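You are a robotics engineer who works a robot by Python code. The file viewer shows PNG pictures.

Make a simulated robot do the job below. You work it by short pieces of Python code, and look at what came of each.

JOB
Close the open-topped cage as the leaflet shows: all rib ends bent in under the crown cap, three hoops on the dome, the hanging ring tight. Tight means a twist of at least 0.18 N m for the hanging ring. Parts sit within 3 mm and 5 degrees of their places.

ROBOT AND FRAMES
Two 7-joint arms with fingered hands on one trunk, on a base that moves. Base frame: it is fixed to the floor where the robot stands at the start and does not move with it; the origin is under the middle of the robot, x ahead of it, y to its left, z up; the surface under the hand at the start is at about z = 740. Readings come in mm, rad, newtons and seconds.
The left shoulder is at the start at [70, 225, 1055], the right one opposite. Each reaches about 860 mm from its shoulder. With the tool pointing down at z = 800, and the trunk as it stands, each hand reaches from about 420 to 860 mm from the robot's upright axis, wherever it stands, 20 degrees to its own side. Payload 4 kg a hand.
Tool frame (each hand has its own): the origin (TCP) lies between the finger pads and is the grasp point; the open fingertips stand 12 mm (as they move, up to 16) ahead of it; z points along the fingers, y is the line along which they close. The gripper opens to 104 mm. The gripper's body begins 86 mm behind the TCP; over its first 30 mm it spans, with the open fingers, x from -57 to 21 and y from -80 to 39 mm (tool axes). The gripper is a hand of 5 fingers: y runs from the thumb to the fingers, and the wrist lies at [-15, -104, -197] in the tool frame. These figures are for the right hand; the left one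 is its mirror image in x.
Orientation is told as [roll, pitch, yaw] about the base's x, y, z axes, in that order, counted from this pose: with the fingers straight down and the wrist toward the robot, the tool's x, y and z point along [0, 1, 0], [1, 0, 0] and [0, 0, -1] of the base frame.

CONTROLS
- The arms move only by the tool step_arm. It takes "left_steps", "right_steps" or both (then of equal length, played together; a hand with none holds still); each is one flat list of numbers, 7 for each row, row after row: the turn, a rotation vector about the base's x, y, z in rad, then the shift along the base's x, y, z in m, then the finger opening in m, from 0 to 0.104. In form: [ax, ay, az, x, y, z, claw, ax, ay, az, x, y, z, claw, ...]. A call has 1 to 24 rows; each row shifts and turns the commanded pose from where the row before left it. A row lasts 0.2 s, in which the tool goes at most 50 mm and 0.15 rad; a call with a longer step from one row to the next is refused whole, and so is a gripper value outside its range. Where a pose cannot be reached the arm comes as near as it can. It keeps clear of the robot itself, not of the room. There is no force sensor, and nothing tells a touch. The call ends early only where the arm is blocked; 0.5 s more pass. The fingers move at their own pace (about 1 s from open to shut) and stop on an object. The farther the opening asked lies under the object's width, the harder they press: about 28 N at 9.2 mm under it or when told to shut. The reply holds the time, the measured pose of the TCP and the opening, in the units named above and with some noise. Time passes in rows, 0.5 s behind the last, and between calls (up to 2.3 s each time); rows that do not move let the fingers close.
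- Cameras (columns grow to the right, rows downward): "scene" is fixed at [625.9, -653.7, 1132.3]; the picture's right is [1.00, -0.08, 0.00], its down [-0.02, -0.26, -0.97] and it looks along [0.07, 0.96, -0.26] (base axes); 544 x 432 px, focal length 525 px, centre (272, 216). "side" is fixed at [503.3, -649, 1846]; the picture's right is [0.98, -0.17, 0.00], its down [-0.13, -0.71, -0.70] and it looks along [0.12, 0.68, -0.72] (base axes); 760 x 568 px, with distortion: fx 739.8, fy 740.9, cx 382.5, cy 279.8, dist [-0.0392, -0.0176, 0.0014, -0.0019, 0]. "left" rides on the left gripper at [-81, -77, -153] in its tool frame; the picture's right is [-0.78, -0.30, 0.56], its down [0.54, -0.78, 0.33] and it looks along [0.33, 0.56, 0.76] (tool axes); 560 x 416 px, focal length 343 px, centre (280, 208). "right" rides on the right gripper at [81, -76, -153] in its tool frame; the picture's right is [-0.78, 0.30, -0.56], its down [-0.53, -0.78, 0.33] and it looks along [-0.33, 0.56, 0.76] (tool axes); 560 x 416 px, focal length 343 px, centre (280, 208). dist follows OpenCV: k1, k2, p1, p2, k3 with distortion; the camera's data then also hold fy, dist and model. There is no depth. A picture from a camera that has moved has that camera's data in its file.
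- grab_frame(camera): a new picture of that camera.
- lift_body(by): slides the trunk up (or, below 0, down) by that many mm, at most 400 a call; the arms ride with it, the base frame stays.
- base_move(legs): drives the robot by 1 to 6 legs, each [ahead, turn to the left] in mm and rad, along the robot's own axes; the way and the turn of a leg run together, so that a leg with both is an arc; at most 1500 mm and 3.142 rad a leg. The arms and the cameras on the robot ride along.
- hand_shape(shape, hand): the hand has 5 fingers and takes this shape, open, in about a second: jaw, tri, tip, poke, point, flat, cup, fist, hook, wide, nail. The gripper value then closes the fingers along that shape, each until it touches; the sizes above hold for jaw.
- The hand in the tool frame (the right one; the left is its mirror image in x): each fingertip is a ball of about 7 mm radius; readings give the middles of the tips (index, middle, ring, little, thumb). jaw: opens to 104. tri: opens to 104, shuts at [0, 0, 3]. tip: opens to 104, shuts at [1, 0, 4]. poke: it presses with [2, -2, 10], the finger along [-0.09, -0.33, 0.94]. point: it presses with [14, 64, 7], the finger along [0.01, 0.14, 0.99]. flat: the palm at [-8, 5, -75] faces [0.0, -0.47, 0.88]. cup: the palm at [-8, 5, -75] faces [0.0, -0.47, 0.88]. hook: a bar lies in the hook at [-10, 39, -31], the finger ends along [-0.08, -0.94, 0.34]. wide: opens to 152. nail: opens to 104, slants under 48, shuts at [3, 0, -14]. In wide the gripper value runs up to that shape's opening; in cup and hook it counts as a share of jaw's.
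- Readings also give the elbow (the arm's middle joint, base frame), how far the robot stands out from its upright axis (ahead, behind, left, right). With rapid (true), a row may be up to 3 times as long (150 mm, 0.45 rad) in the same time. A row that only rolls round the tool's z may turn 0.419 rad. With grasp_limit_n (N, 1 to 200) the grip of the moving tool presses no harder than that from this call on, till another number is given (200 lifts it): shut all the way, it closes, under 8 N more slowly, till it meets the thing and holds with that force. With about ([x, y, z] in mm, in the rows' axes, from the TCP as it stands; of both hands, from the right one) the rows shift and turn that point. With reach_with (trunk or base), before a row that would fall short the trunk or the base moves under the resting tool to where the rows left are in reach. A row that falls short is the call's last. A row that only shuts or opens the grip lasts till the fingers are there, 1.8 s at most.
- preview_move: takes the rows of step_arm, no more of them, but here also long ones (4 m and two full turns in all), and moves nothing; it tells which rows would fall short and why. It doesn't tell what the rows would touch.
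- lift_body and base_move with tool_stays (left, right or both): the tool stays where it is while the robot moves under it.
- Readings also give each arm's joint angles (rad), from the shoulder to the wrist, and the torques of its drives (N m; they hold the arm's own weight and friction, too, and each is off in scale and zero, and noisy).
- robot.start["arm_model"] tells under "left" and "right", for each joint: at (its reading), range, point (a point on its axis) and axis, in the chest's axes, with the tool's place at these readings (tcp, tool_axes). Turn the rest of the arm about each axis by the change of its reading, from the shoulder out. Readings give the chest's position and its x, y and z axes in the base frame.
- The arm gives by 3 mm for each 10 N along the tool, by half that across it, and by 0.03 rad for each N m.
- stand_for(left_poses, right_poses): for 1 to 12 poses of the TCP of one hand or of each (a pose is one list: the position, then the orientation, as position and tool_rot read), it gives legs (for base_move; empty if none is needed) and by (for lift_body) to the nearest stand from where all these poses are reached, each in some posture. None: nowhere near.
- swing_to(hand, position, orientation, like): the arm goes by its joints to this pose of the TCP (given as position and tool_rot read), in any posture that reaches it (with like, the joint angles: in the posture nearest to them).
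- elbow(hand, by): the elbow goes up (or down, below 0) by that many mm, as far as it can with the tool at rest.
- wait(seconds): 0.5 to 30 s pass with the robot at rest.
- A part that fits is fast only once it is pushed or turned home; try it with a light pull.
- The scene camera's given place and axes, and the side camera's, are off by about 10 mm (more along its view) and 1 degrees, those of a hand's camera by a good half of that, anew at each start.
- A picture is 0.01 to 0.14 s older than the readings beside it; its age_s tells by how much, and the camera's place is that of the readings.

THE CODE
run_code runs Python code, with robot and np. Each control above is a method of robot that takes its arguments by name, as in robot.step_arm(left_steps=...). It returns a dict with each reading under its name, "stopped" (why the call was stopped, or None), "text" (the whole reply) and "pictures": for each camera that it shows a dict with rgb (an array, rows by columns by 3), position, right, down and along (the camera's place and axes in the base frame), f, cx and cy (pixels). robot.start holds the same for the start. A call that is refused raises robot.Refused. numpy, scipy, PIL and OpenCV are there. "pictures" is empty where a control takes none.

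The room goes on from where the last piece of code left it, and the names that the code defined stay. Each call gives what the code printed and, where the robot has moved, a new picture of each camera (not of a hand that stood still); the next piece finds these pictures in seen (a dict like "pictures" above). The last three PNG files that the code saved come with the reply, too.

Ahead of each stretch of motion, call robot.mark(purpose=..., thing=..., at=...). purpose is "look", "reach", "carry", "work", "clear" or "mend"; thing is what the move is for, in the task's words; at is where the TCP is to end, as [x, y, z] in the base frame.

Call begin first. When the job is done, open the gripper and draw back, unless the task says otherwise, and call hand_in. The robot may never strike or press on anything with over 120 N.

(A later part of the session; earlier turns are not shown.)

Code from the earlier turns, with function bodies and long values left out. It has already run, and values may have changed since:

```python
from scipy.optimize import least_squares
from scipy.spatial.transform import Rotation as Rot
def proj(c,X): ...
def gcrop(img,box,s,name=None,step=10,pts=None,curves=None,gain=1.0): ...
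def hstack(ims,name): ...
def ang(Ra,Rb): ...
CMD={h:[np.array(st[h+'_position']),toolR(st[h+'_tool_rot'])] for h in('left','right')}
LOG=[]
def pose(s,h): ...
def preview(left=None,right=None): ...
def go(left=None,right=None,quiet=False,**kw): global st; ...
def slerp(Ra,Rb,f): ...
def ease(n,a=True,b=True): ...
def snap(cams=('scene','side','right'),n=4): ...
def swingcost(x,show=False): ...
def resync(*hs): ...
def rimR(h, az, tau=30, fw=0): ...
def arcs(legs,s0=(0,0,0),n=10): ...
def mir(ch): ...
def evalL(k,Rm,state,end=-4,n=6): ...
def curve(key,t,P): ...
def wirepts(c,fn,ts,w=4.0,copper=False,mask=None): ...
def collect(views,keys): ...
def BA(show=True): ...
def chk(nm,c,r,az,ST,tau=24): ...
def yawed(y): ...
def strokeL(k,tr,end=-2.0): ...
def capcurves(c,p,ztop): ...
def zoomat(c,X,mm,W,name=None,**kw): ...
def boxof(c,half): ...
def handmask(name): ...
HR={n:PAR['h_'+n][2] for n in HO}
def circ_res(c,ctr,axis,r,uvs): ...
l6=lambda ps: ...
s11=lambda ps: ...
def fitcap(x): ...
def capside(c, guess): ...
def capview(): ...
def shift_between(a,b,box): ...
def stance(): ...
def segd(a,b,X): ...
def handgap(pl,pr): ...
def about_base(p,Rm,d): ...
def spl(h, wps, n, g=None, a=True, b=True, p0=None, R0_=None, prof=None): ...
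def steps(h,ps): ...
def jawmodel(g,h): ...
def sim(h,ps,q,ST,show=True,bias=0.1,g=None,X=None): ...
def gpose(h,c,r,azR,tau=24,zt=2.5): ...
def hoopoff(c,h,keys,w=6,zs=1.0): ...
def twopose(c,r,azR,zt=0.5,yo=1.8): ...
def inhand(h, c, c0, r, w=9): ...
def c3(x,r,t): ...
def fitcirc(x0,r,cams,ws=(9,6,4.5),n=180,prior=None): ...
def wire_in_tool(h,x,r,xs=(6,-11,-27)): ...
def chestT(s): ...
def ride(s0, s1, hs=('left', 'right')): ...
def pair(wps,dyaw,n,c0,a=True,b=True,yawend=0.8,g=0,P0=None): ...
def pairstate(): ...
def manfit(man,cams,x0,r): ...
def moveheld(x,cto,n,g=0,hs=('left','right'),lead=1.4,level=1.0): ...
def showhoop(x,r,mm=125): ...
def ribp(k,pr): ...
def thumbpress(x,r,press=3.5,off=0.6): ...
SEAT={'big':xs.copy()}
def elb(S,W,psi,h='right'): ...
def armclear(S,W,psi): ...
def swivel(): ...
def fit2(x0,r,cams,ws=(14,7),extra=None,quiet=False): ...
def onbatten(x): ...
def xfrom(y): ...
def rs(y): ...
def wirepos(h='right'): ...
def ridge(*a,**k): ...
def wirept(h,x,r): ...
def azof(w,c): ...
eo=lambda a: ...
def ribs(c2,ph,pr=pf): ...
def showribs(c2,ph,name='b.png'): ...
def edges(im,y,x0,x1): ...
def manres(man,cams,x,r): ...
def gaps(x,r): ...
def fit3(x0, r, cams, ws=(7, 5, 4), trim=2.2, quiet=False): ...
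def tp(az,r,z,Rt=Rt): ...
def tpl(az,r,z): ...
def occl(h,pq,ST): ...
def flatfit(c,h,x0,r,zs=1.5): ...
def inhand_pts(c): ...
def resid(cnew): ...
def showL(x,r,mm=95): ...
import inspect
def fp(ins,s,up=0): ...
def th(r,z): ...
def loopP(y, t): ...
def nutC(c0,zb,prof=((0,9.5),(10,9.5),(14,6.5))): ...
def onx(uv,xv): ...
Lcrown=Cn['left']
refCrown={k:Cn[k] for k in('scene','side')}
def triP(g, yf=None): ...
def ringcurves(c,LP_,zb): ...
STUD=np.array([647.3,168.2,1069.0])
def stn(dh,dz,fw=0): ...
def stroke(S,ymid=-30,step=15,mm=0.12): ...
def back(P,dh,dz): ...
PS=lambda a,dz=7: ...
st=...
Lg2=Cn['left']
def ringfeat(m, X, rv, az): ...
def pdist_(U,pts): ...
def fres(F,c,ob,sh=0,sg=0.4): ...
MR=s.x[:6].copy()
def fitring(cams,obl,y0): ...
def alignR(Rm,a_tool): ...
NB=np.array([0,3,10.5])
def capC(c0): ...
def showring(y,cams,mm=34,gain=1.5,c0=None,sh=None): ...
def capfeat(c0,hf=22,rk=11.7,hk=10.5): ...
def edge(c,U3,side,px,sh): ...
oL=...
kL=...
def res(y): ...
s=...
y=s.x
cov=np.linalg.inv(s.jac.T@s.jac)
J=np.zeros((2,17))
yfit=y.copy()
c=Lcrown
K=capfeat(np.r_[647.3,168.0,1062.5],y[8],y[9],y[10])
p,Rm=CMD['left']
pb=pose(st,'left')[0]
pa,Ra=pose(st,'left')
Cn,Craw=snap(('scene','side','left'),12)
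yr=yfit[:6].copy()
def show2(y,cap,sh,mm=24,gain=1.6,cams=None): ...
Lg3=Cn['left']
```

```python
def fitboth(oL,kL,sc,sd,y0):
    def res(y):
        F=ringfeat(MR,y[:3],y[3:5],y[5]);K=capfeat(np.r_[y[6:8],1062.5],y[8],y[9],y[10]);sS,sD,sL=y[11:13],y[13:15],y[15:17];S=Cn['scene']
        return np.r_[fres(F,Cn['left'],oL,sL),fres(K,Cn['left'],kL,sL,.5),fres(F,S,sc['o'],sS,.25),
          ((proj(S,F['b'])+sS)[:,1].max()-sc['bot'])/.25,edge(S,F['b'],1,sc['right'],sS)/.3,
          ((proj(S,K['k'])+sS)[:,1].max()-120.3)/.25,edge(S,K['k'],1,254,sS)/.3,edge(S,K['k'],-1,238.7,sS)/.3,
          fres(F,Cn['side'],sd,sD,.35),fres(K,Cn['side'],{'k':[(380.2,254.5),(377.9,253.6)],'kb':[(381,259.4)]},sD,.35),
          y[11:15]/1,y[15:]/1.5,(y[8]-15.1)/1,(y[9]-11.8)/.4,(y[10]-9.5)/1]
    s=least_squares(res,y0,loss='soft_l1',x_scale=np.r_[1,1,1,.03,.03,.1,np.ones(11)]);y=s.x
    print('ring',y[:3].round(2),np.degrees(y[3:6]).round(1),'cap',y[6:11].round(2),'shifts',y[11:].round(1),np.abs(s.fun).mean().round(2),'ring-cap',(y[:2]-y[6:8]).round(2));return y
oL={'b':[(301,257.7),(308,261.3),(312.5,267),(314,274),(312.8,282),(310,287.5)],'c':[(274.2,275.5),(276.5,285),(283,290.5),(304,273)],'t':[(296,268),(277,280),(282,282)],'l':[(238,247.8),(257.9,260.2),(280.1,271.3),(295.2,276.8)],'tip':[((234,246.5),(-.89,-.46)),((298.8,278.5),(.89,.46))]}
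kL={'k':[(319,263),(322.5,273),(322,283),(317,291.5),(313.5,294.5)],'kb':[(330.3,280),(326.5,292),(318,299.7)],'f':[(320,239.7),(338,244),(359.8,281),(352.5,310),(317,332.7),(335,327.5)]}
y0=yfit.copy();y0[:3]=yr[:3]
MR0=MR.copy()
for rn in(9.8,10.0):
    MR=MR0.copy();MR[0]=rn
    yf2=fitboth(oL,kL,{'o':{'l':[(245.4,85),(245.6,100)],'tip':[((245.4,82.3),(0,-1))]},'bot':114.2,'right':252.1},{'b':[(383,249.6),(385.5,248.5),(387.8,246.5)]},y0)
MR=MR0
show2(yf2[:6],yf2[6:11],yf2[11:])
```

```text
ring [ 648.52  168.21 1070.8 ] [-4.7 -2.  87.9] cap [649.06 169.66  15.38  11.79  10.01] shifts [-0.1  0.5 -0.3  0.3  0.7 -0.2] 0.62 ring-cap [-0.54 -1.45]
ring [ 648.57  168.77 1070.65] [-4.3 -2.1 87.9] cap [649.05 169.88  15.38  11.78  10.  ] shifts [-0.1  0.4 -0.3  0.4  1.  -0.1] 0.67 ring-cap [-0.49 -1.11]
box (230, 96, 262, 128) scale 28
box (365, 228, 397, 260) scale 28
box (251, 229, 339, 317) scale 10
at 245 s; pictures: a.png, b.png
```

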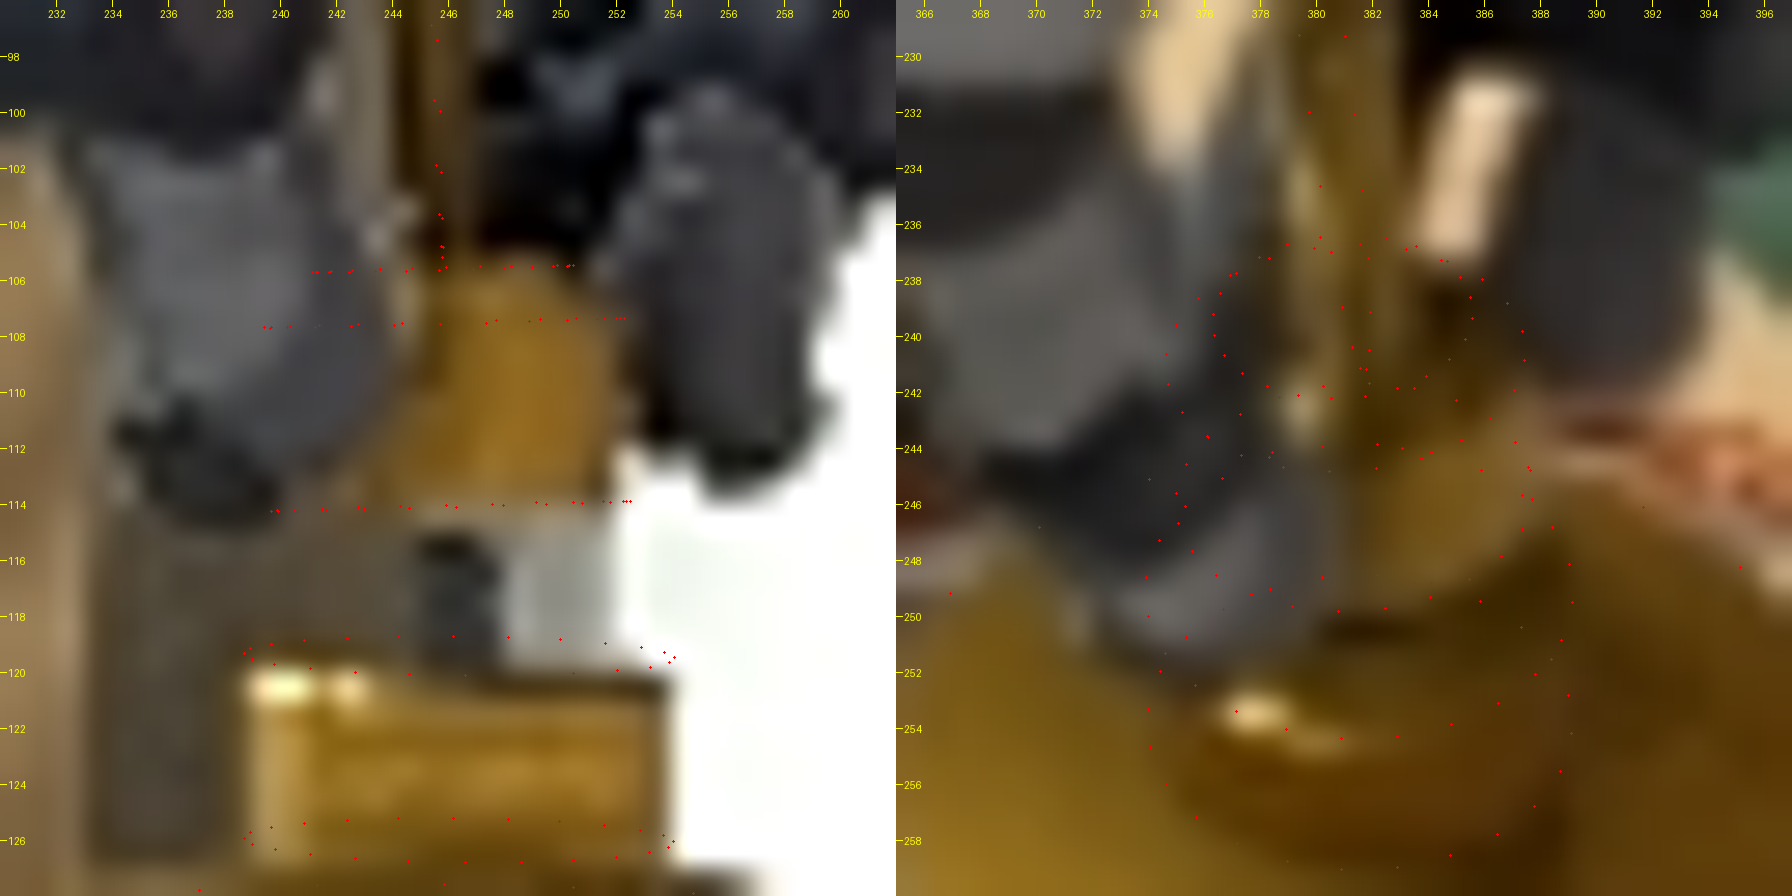

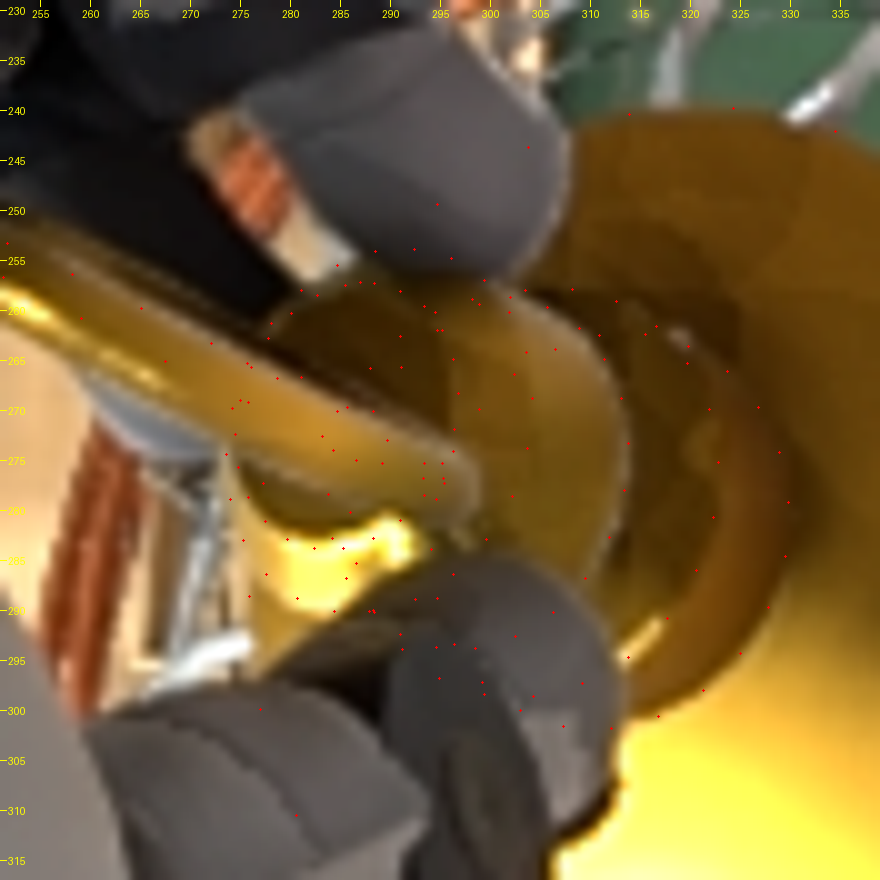

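```python
p,Rm=CMD['left'];pb,Rb=pose(st,'left')
nb=p+Rm@NB
dRm=Rot.from_rotvec(np.radians([3.3,1.6,0])).as_matrix()
R2=dRm@Rm;p2=nb+np.array([0.5,1.1,0])-R2@NB
go(left=[((p+p2)/2+[0,0,1.3],slerp(Rm,R2,.5),0),(p2+[0,0,1.3],R2,0),(p2+[0,0,1.0],R2,0),(p2+[0,0,-0.5],R2,0),(p2+[0,0,-2],R2,0)])
pa,Ra=pose(st,'left');print(pa+Ra@NB-pb-Rb@NB,st['left_fingertips'])
Cn,Craw=snap(('scene','side','left'),12)
hstack([gcrop(c_['rgb'],(225,230,370,340),6.3,None,step=5,gain=1.6) for c_ in(Lg3,Cn['left'])],'a.png')
hstack([gcrop(Cn['scene']['rgb'],(222,76,270,140),14,None,step=2,gain=1.5),gcrop(Cn['side']['rgb'],(357,214,405,270),16,None,step=2,gain=1.7)],'b.png')
```

```text
left t 246.3 pos [ 646.4  168.5 1080.8] err [-0.13 -0.35  2.45] rot err [ 0.05 -0.46 -0.22] grip 16.8 
   q [1.536, 0.332, -1.859, 1.761, 1.021, -1.817, 2.459] tau [17.7, -0.9, 6.49, -0.25, -0.49, -0.74, 0.02]
[ 0.62  0.19 -0.04] [[-9.3, 14.6, 3.2], [9.0, 13.4, 2.7], [25.1, -4.4, -66.1], [36.7, -5.7, -70.2], [-0.6, -12.9, 2.1]]
at 246 s; pictures: scene, left, side, a.png, b.png
```

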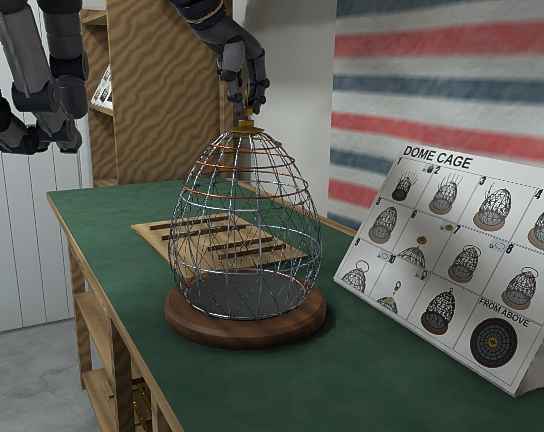

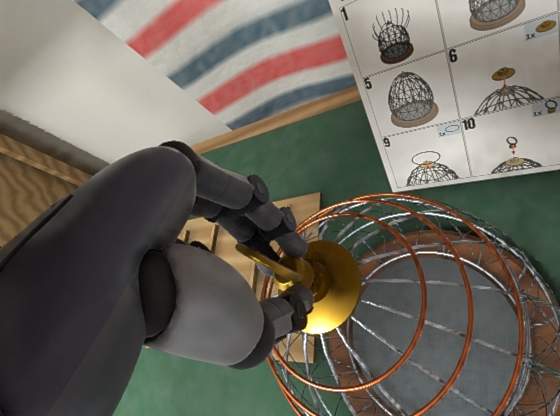

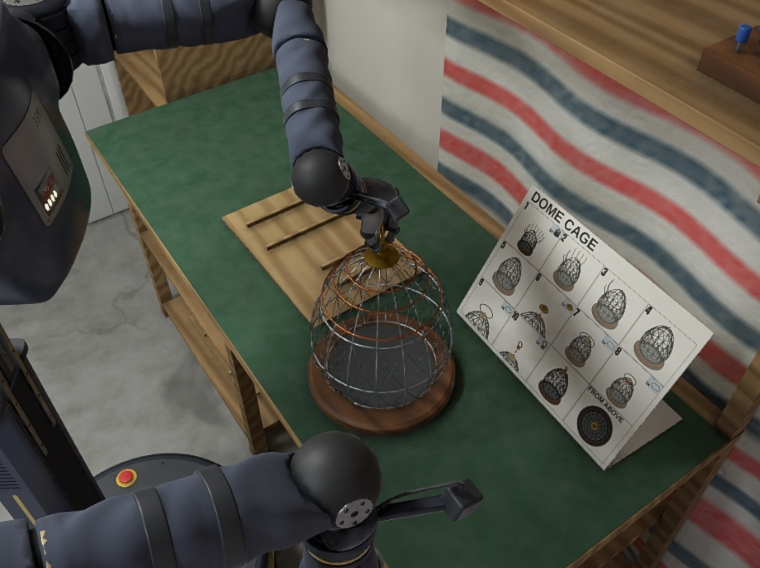

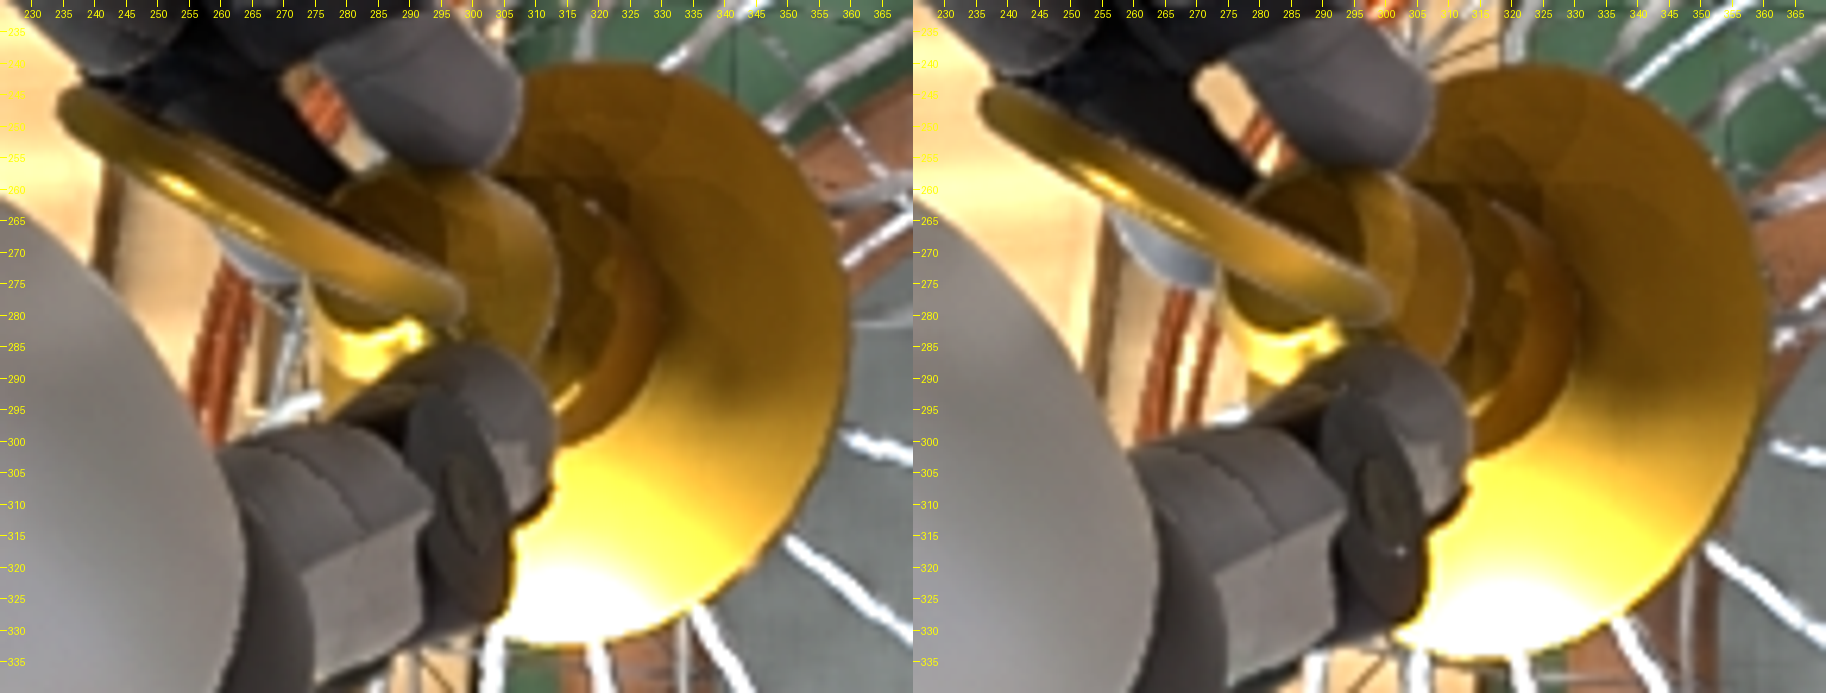

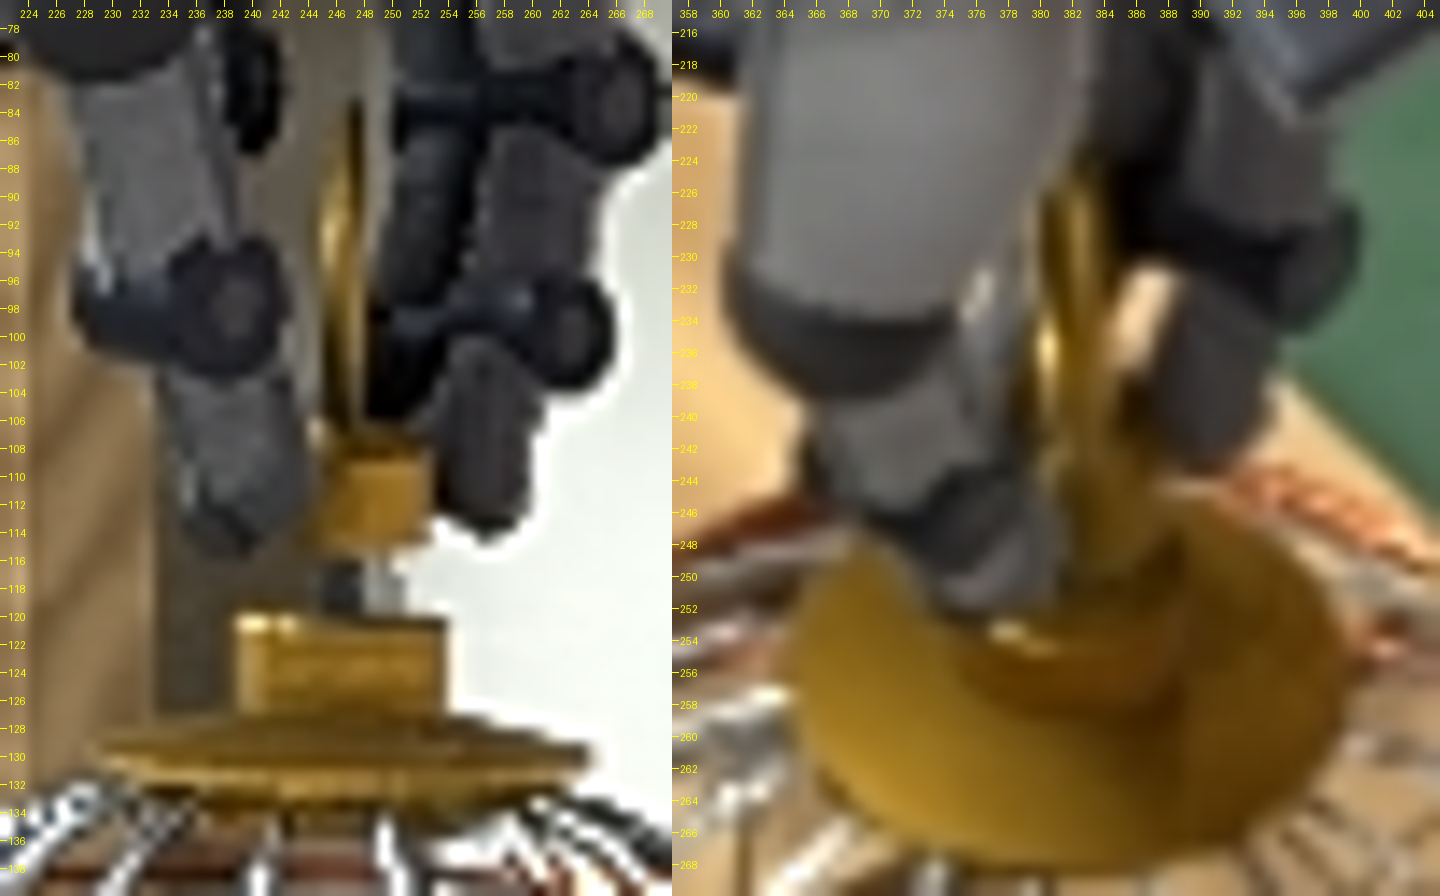

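```python
Lg4=Cn['left'];Cg4=dict(Cn)
oL={'b':[(302.3,258.6),(309.4,263.7),(313.7,275.2),(310.2,287.5)],'c':[(304.7,271.3),(274,276),(283.7,290.6)],'t':[(296.5,268),(277.5,280),(283,282.5)],'l':[(238.8,247.5),(257.9,259),(280.1,270.2),(297.2,277.1)],'tip':[((235.3,246.5),(-.89,-.46)),((300.8,279.3),(.89,.46))]}
kL={'k':[(318.2,262.9),(323,274.4),(316.6,292.7)],'kb':[(330.6,280.8),(319.8,299.8)],'f':[(324.5,240.5),(360.1,282.4),(316.6,334.8),(337.2,328.4),(349.9,255.4)]}
MR[0]=9.9
yf3=fitboth(oL,kL,{'o':{'l':[(246.8,86),(246.4,100)],'tip':[((246.9,82.9),(0,-1))]},'bot':115.4,'right':252.9},{'b':[(384,249.6),(386.5,248.3)]},yf2)
show2(yf3[:6],yf3[6:11],yf3[11:],gain=2)
print([s_['left_joint torques'] for s_ in LOG[-3:]])
```

```text
ring [ 648.96  171.95 1069.86] [ 1.8  0.2 88.2] cap [648.61 172.42  14.91  11.96   9.75] shifts [ 0.1  0.6 -0.3  1.3  0.2  0.5] 0.89 ring-cap [ 0.36 -0.47]
box (230, 96, 262, 128) scale 28
box (365, 227, 397, 259) scale 28
box (250, 230, 338, 318) scale 10
[[18.17, -0.16, 6.57, 0.39, -0.41, -0.58, 0.03], [17.17, -1.03, 6.34, 0.6, -0.48, -0.81, 0.03], [17.7, -0.9, 6.49, -0.25, -0.49, -0.74, 0.02]]
at 246 s; pictures: a.png, b.png
```

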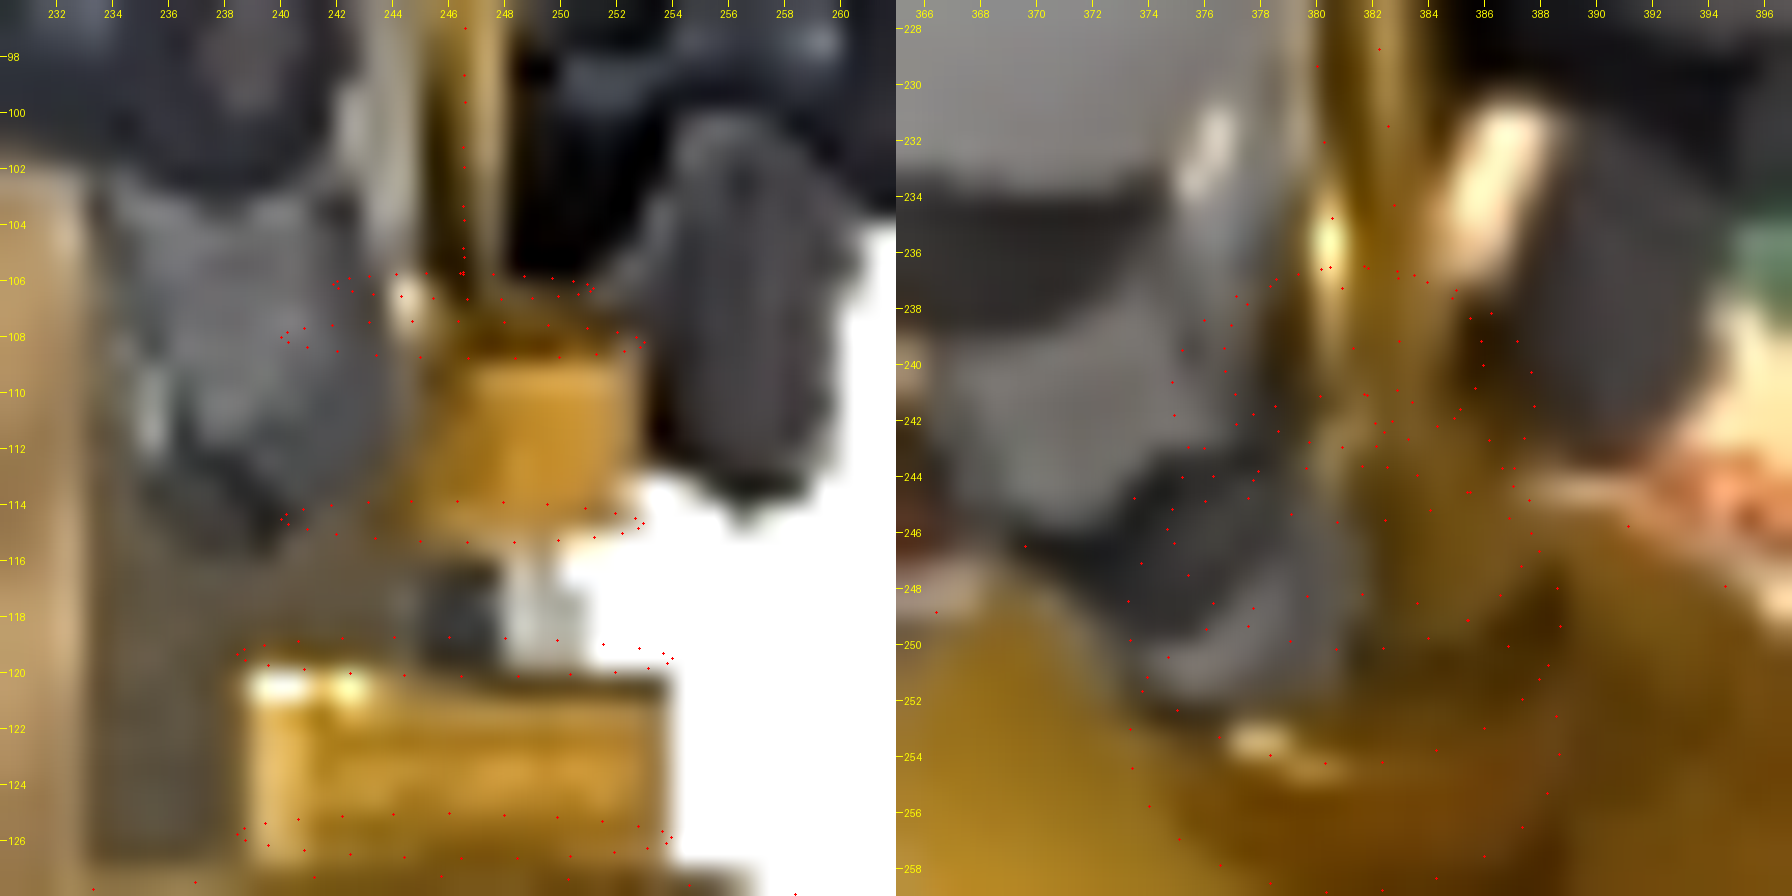

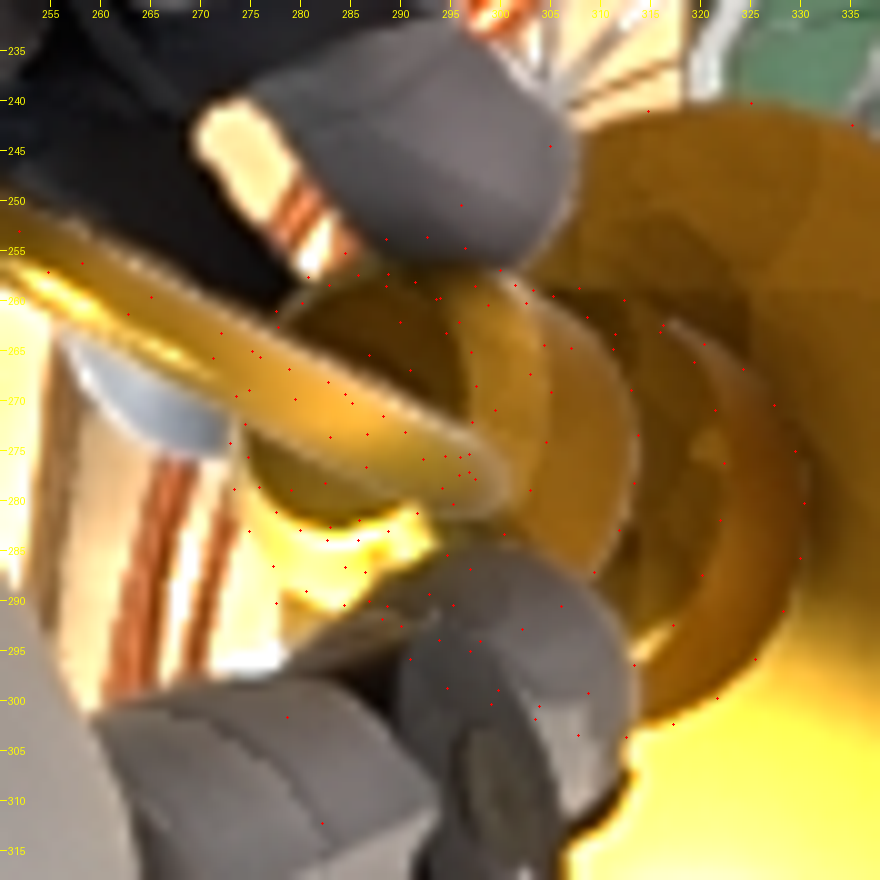

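```python
p,Rm=CMD['left']
go(left=[(p+[-0.2,0.3,-1],Rm,0),(p+[-0.2,0.3,-2],Rm,0)])
print(st['left_fingertips'])
Cn,Craw=snap(('scene','side','left'),8)
def look(prev):
    hstack([gcrop(c_['rgb'],(225,230,370,340),6.3,None,step=5,gain=1.6) for c_ in(prev,Cn['left'])],'a.png')
    hstack([gcrop(Cn['scene']['rgb'],(218,76,274,140),14,None,step=2,gain=1.5),gcrop(Cn['side']['rgb'],(353,214,409,270),16,None,step=2,gain=1.7)],'b.png')
look(Lg4)
```

```text
left t 247.1 pos [ 646.2  168.2 1078.6] err [-0.13 -0.95  2.25] rot err [ 0.01 -0.51 -0.22] grip 15.1 
   q [1.531, 0.333, -1.861, 1.761, 1.016, -1.813, 2.461] tau [17.45, -0.87, 6.33, -0.4, -0.45, -0.78, 0.03]
[[-9.3, 14.6, 3.2], [9.0, 13.4, 2.7], [25.1, -4.4, -66.1], [36.7, -5.7, -70.2], [-0.5, -12.5, 2.4]]
at 247 s; pictures: scene, side, a.png, b.png
```

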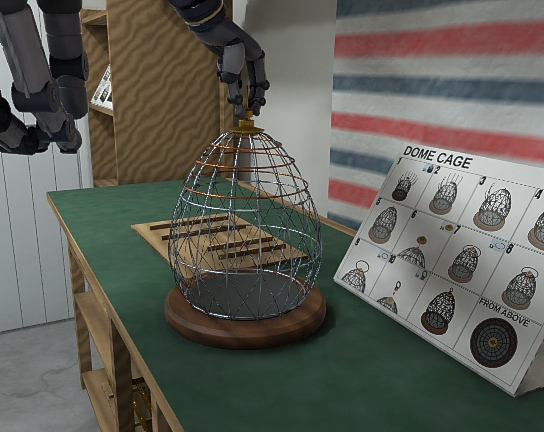

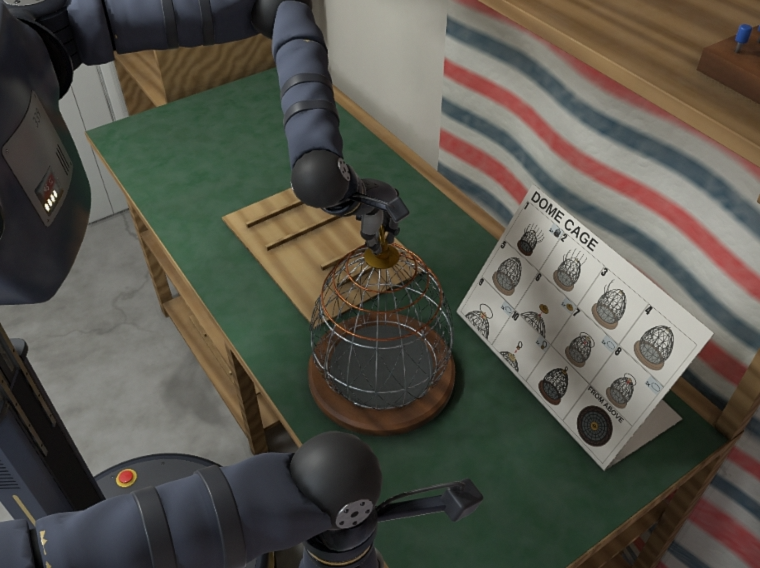

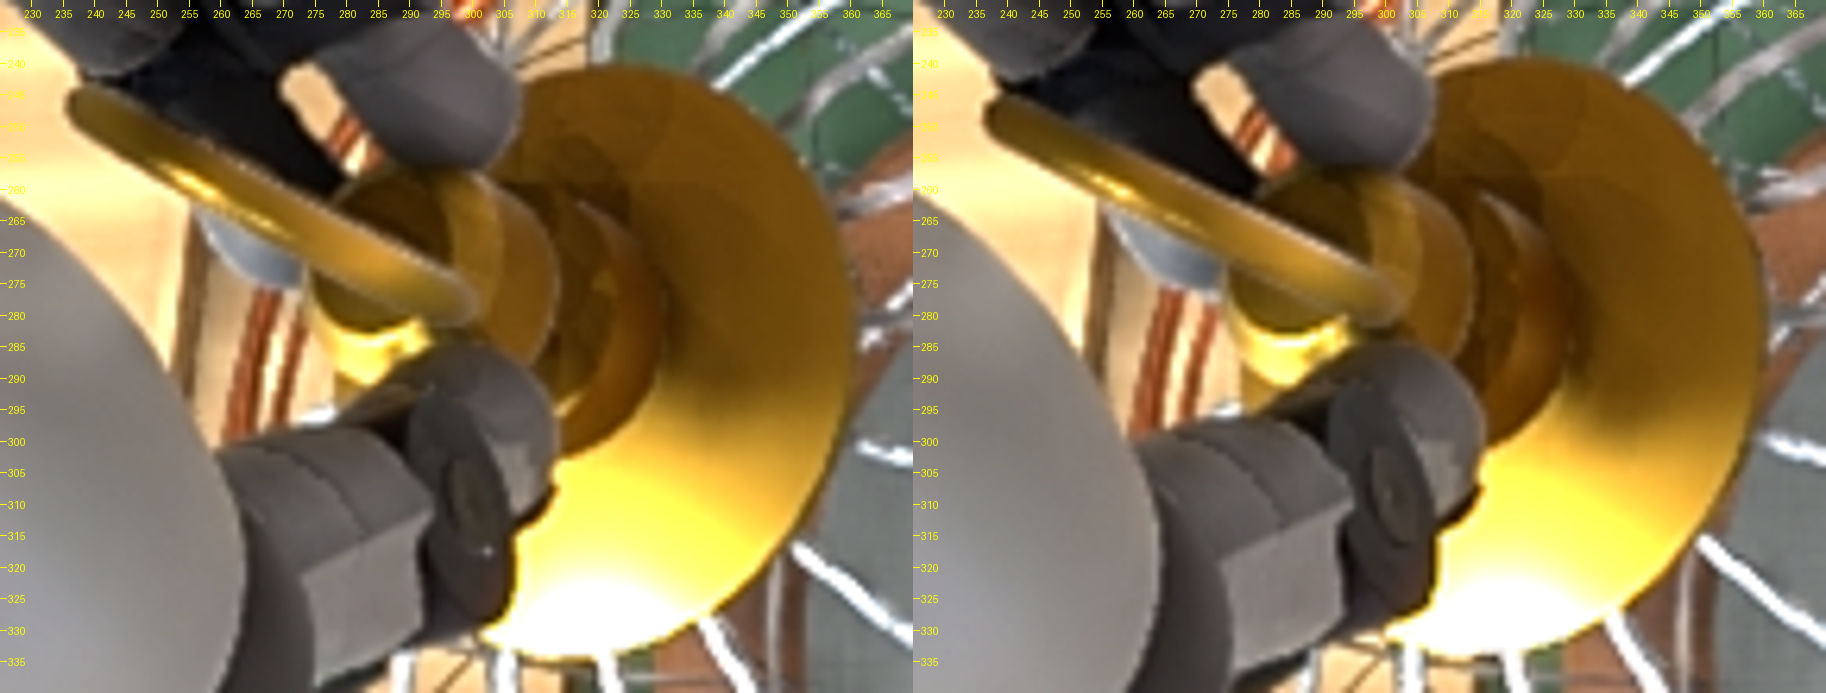

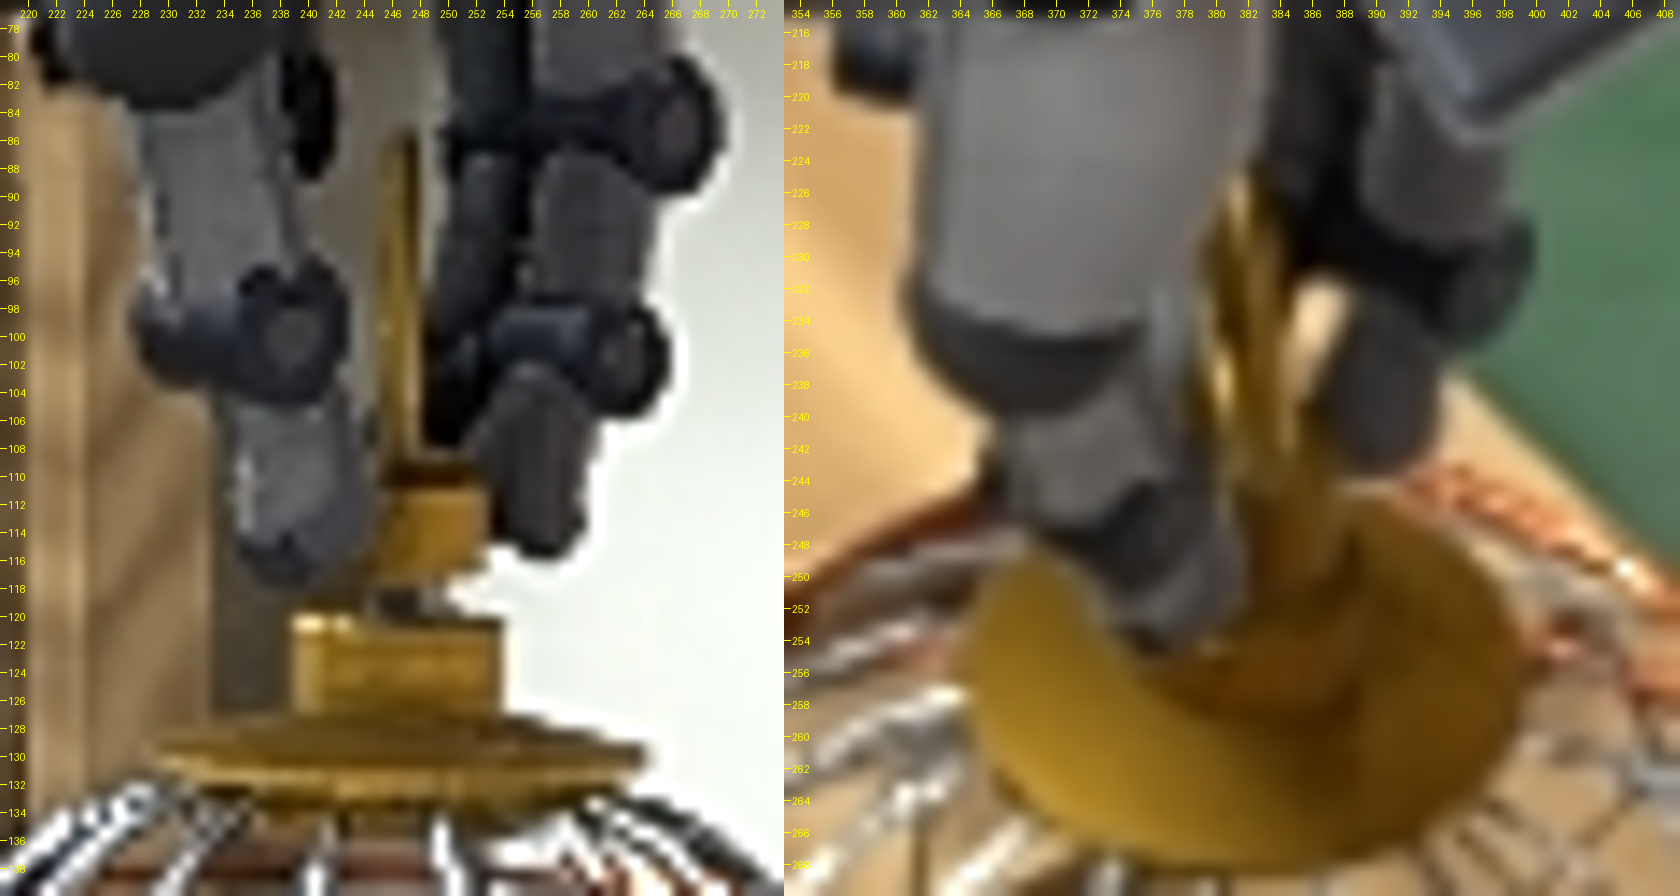

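```python
Lg5=Cn['left']
p,Rm=CMD['left']
go(left=[(p+[0,0,-1.1],Rm,0),(p+[0,0,-2.2],Rm,0)])
print(st['left_fingertips'])
Cn,Craw=snap(('scene','side','left'),8)
look(Lg5)
```

```text
left t 247.8 pos [ 646.6  168.6 1077.1] err [ 0.27 -0.55  2.95] rot err [ 0.01 -0.51 -0.22] grip 15.0 
   q [1.527, 0.332, -1.862, 1.761, 1.014, -1.813, 2.463] tau [16.97, -0.89, 6.22, -0.35, -0.44, -0.48, 0.0]
[[-9.3, 14.6, 3.2], [9.0, 13.4, 2.7], [25.1, -4.4, -66.1], [36.7, -5.7, -70.2], [-0.5, -12.5, 2.4]]
at 248 s; pictures: scene, side, a.png, b.png
```

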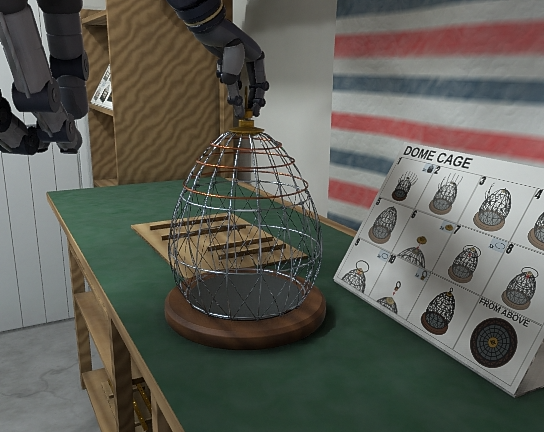

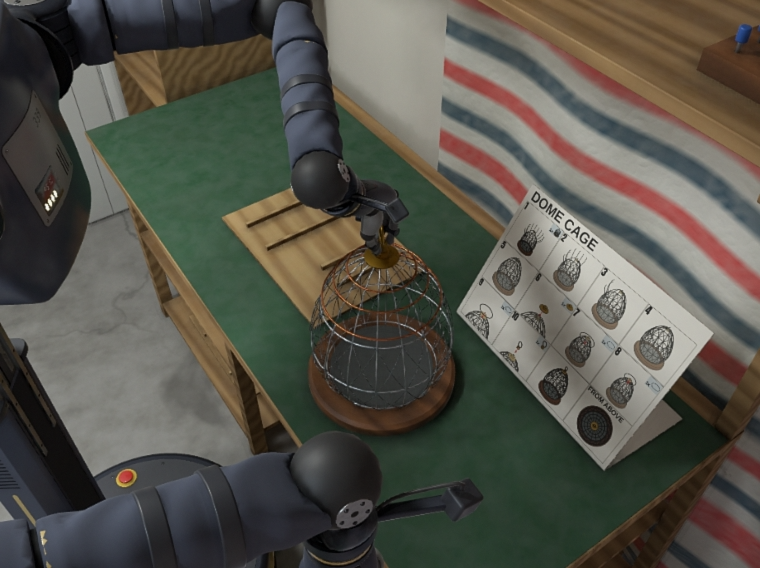

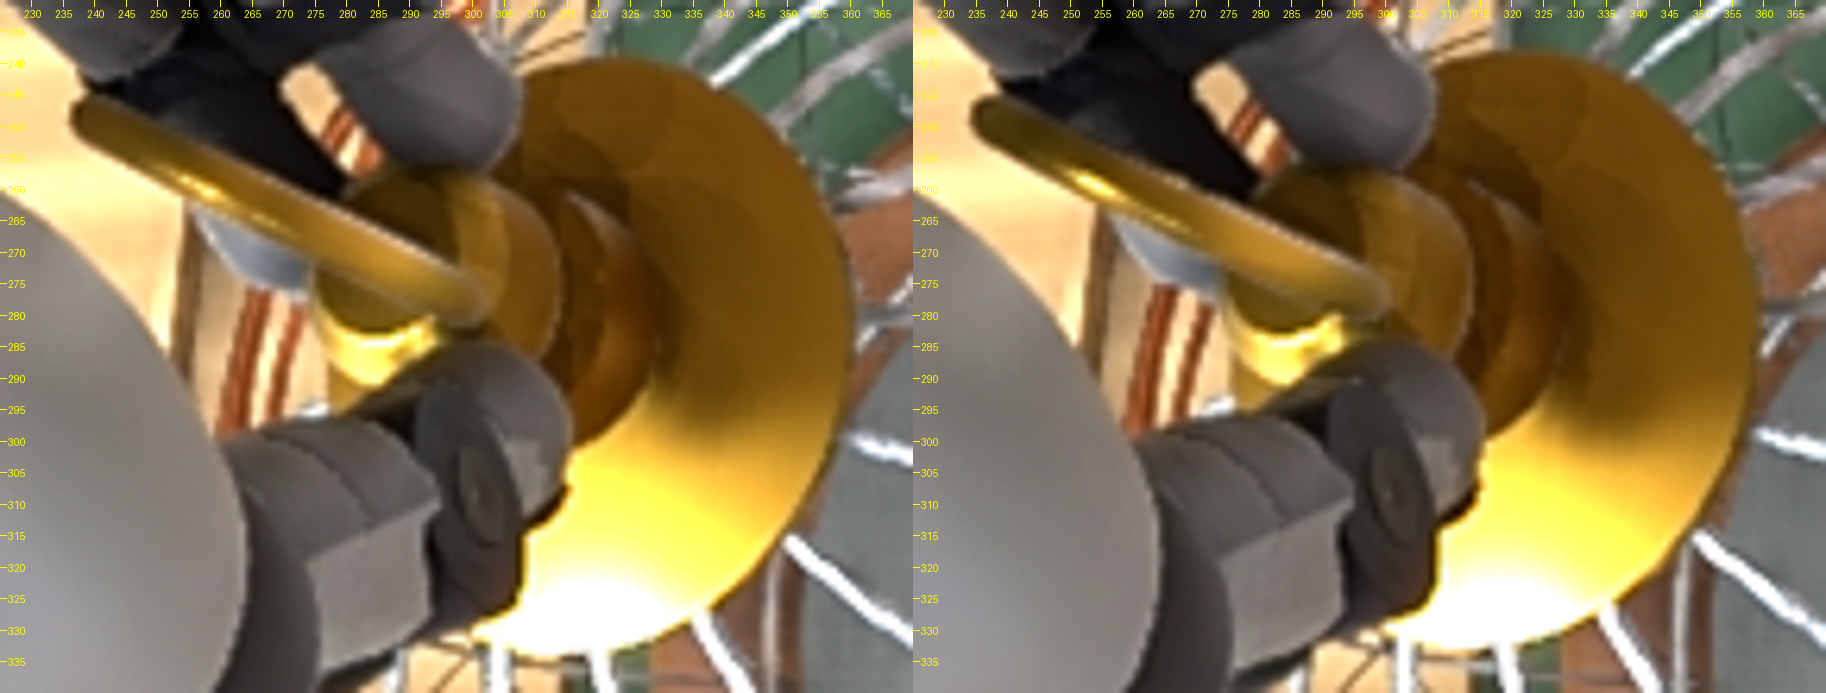

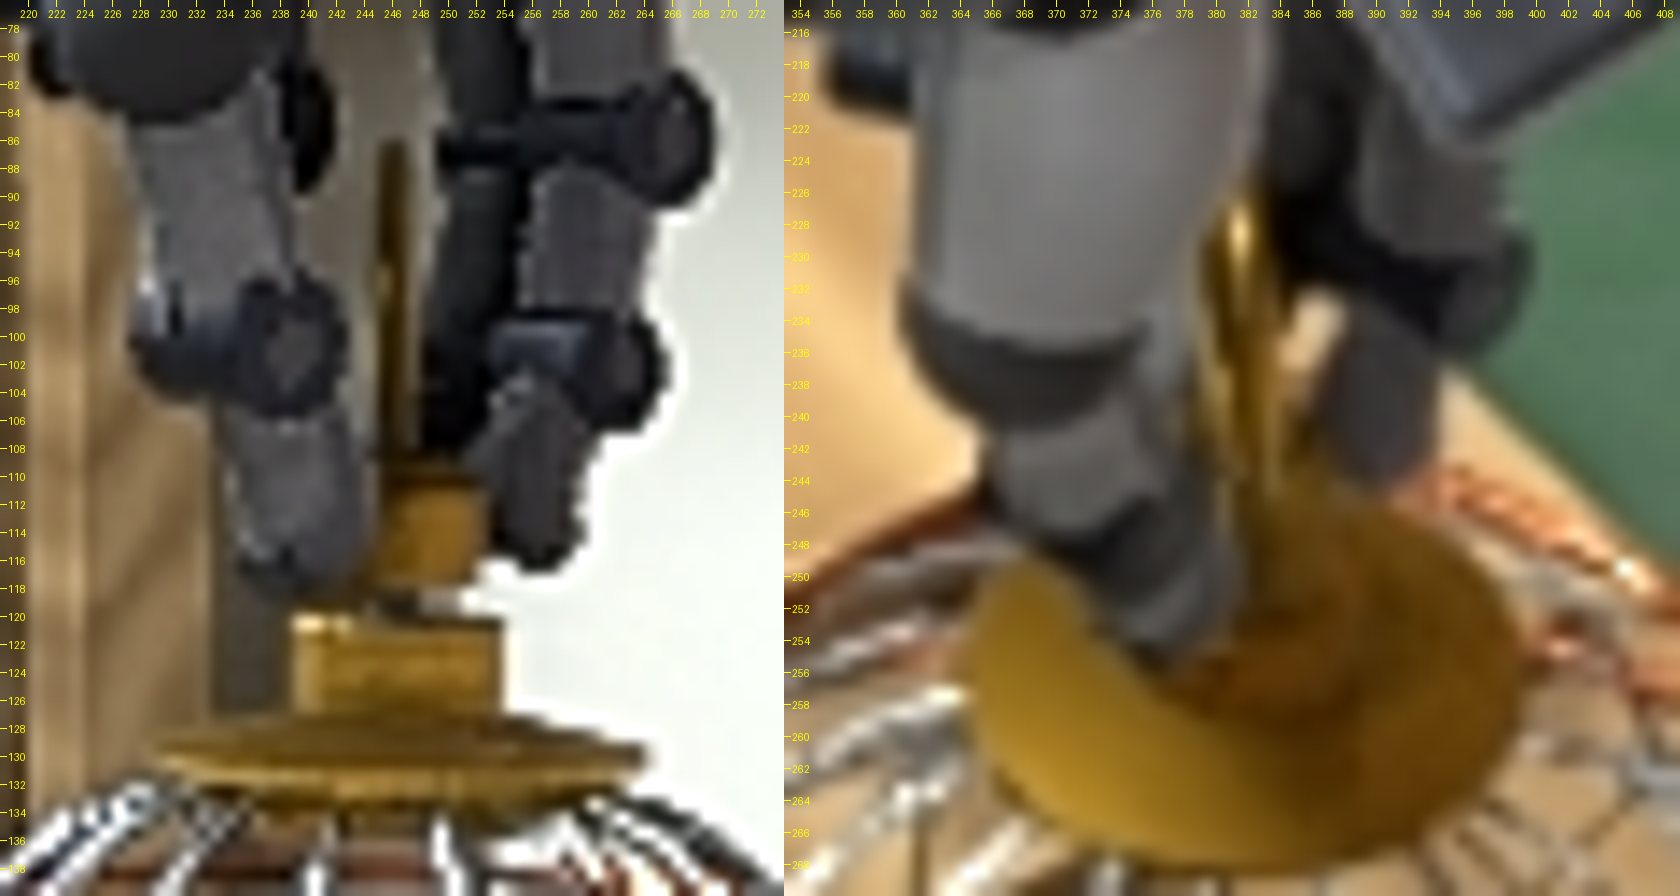

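```python
Lg6=Cn['left'];Cg6=dict(Cn)
NB=np.array([-0.3,3,10.5])
def yawof(Rm):return np.degrees(np.arctan2(Rm[1,1],Rm[0,1]))
def turn(deg,n,dz=0,g=0,dxy=(0,0),prof=None):
    p,Rm=CMD['left'];c0=p+Rm@NB;o=[]
    for f in (ease(n) if prof is None else prof):
        R2=Rot.from_euler('z',-deg*f,degrees=True).as_matrix()@Rm;o.append((c0+np.r_[dxy,dz]*f-R2@NB,R2,g))
    return o
robot.mark(purpose='work',thing='hanging ring',at=[647,168,1074])
ps=turn(80,12,dz=-0.3);print(max(ang(ps[i][1],ps[i+1][1]) for i in range(len(ps)-1)));print(preview(left=ps))
```

```text
9.062628505998891
every row is in reach
at 248 s; pictures: scene, side
```

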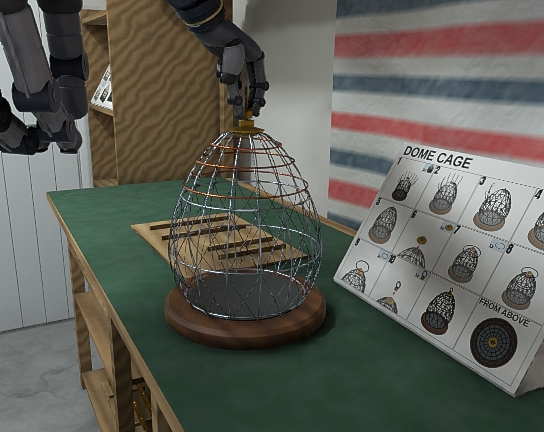

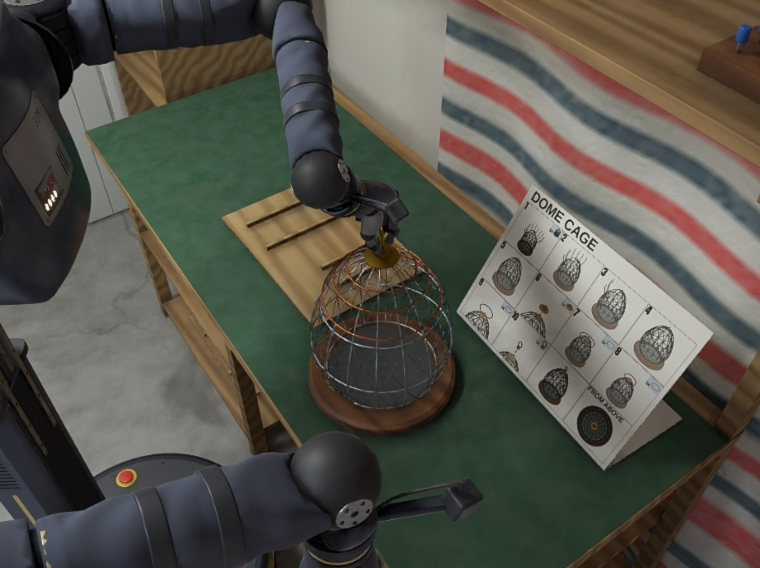

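```python
ps=turn(80,13,dz=-0.3)
go(left=ps,grasp_limit_n=12)
print(st['left_fingertips'],yawof(CMD['left'][1]))
Cn,Craw=snap(('scene','side','left'),8)
def cagemove():
    o=[]
    for k,box in(('scene',(190,150,300,200)),('scene',(165,285,330,350)),('side',(310,330,455,435))):
        o.append(np.round(shift_between(Cg6[k]['rgb'],Cn[k]['rgb'],box),2))
    return o
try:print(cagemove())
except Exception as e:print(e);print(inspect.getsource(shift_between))
look(Lg6)
```

```text
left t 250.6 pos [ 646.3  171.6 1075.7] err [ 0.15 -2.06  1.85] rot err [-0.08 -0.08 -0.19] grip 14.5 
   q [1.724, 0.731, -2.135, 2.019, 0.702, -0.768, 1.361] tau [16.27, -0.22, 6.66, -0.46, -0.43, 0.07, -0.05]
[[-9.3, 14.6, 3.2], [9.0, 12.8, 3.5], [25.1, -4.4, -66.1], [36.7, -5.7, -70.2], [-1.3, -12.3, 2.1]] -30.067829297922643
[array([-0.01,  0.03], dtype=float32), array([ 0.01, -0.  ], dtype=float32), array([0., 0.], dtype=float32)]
at 251 s; pictures: scene, left, side, a.png, b.png
```

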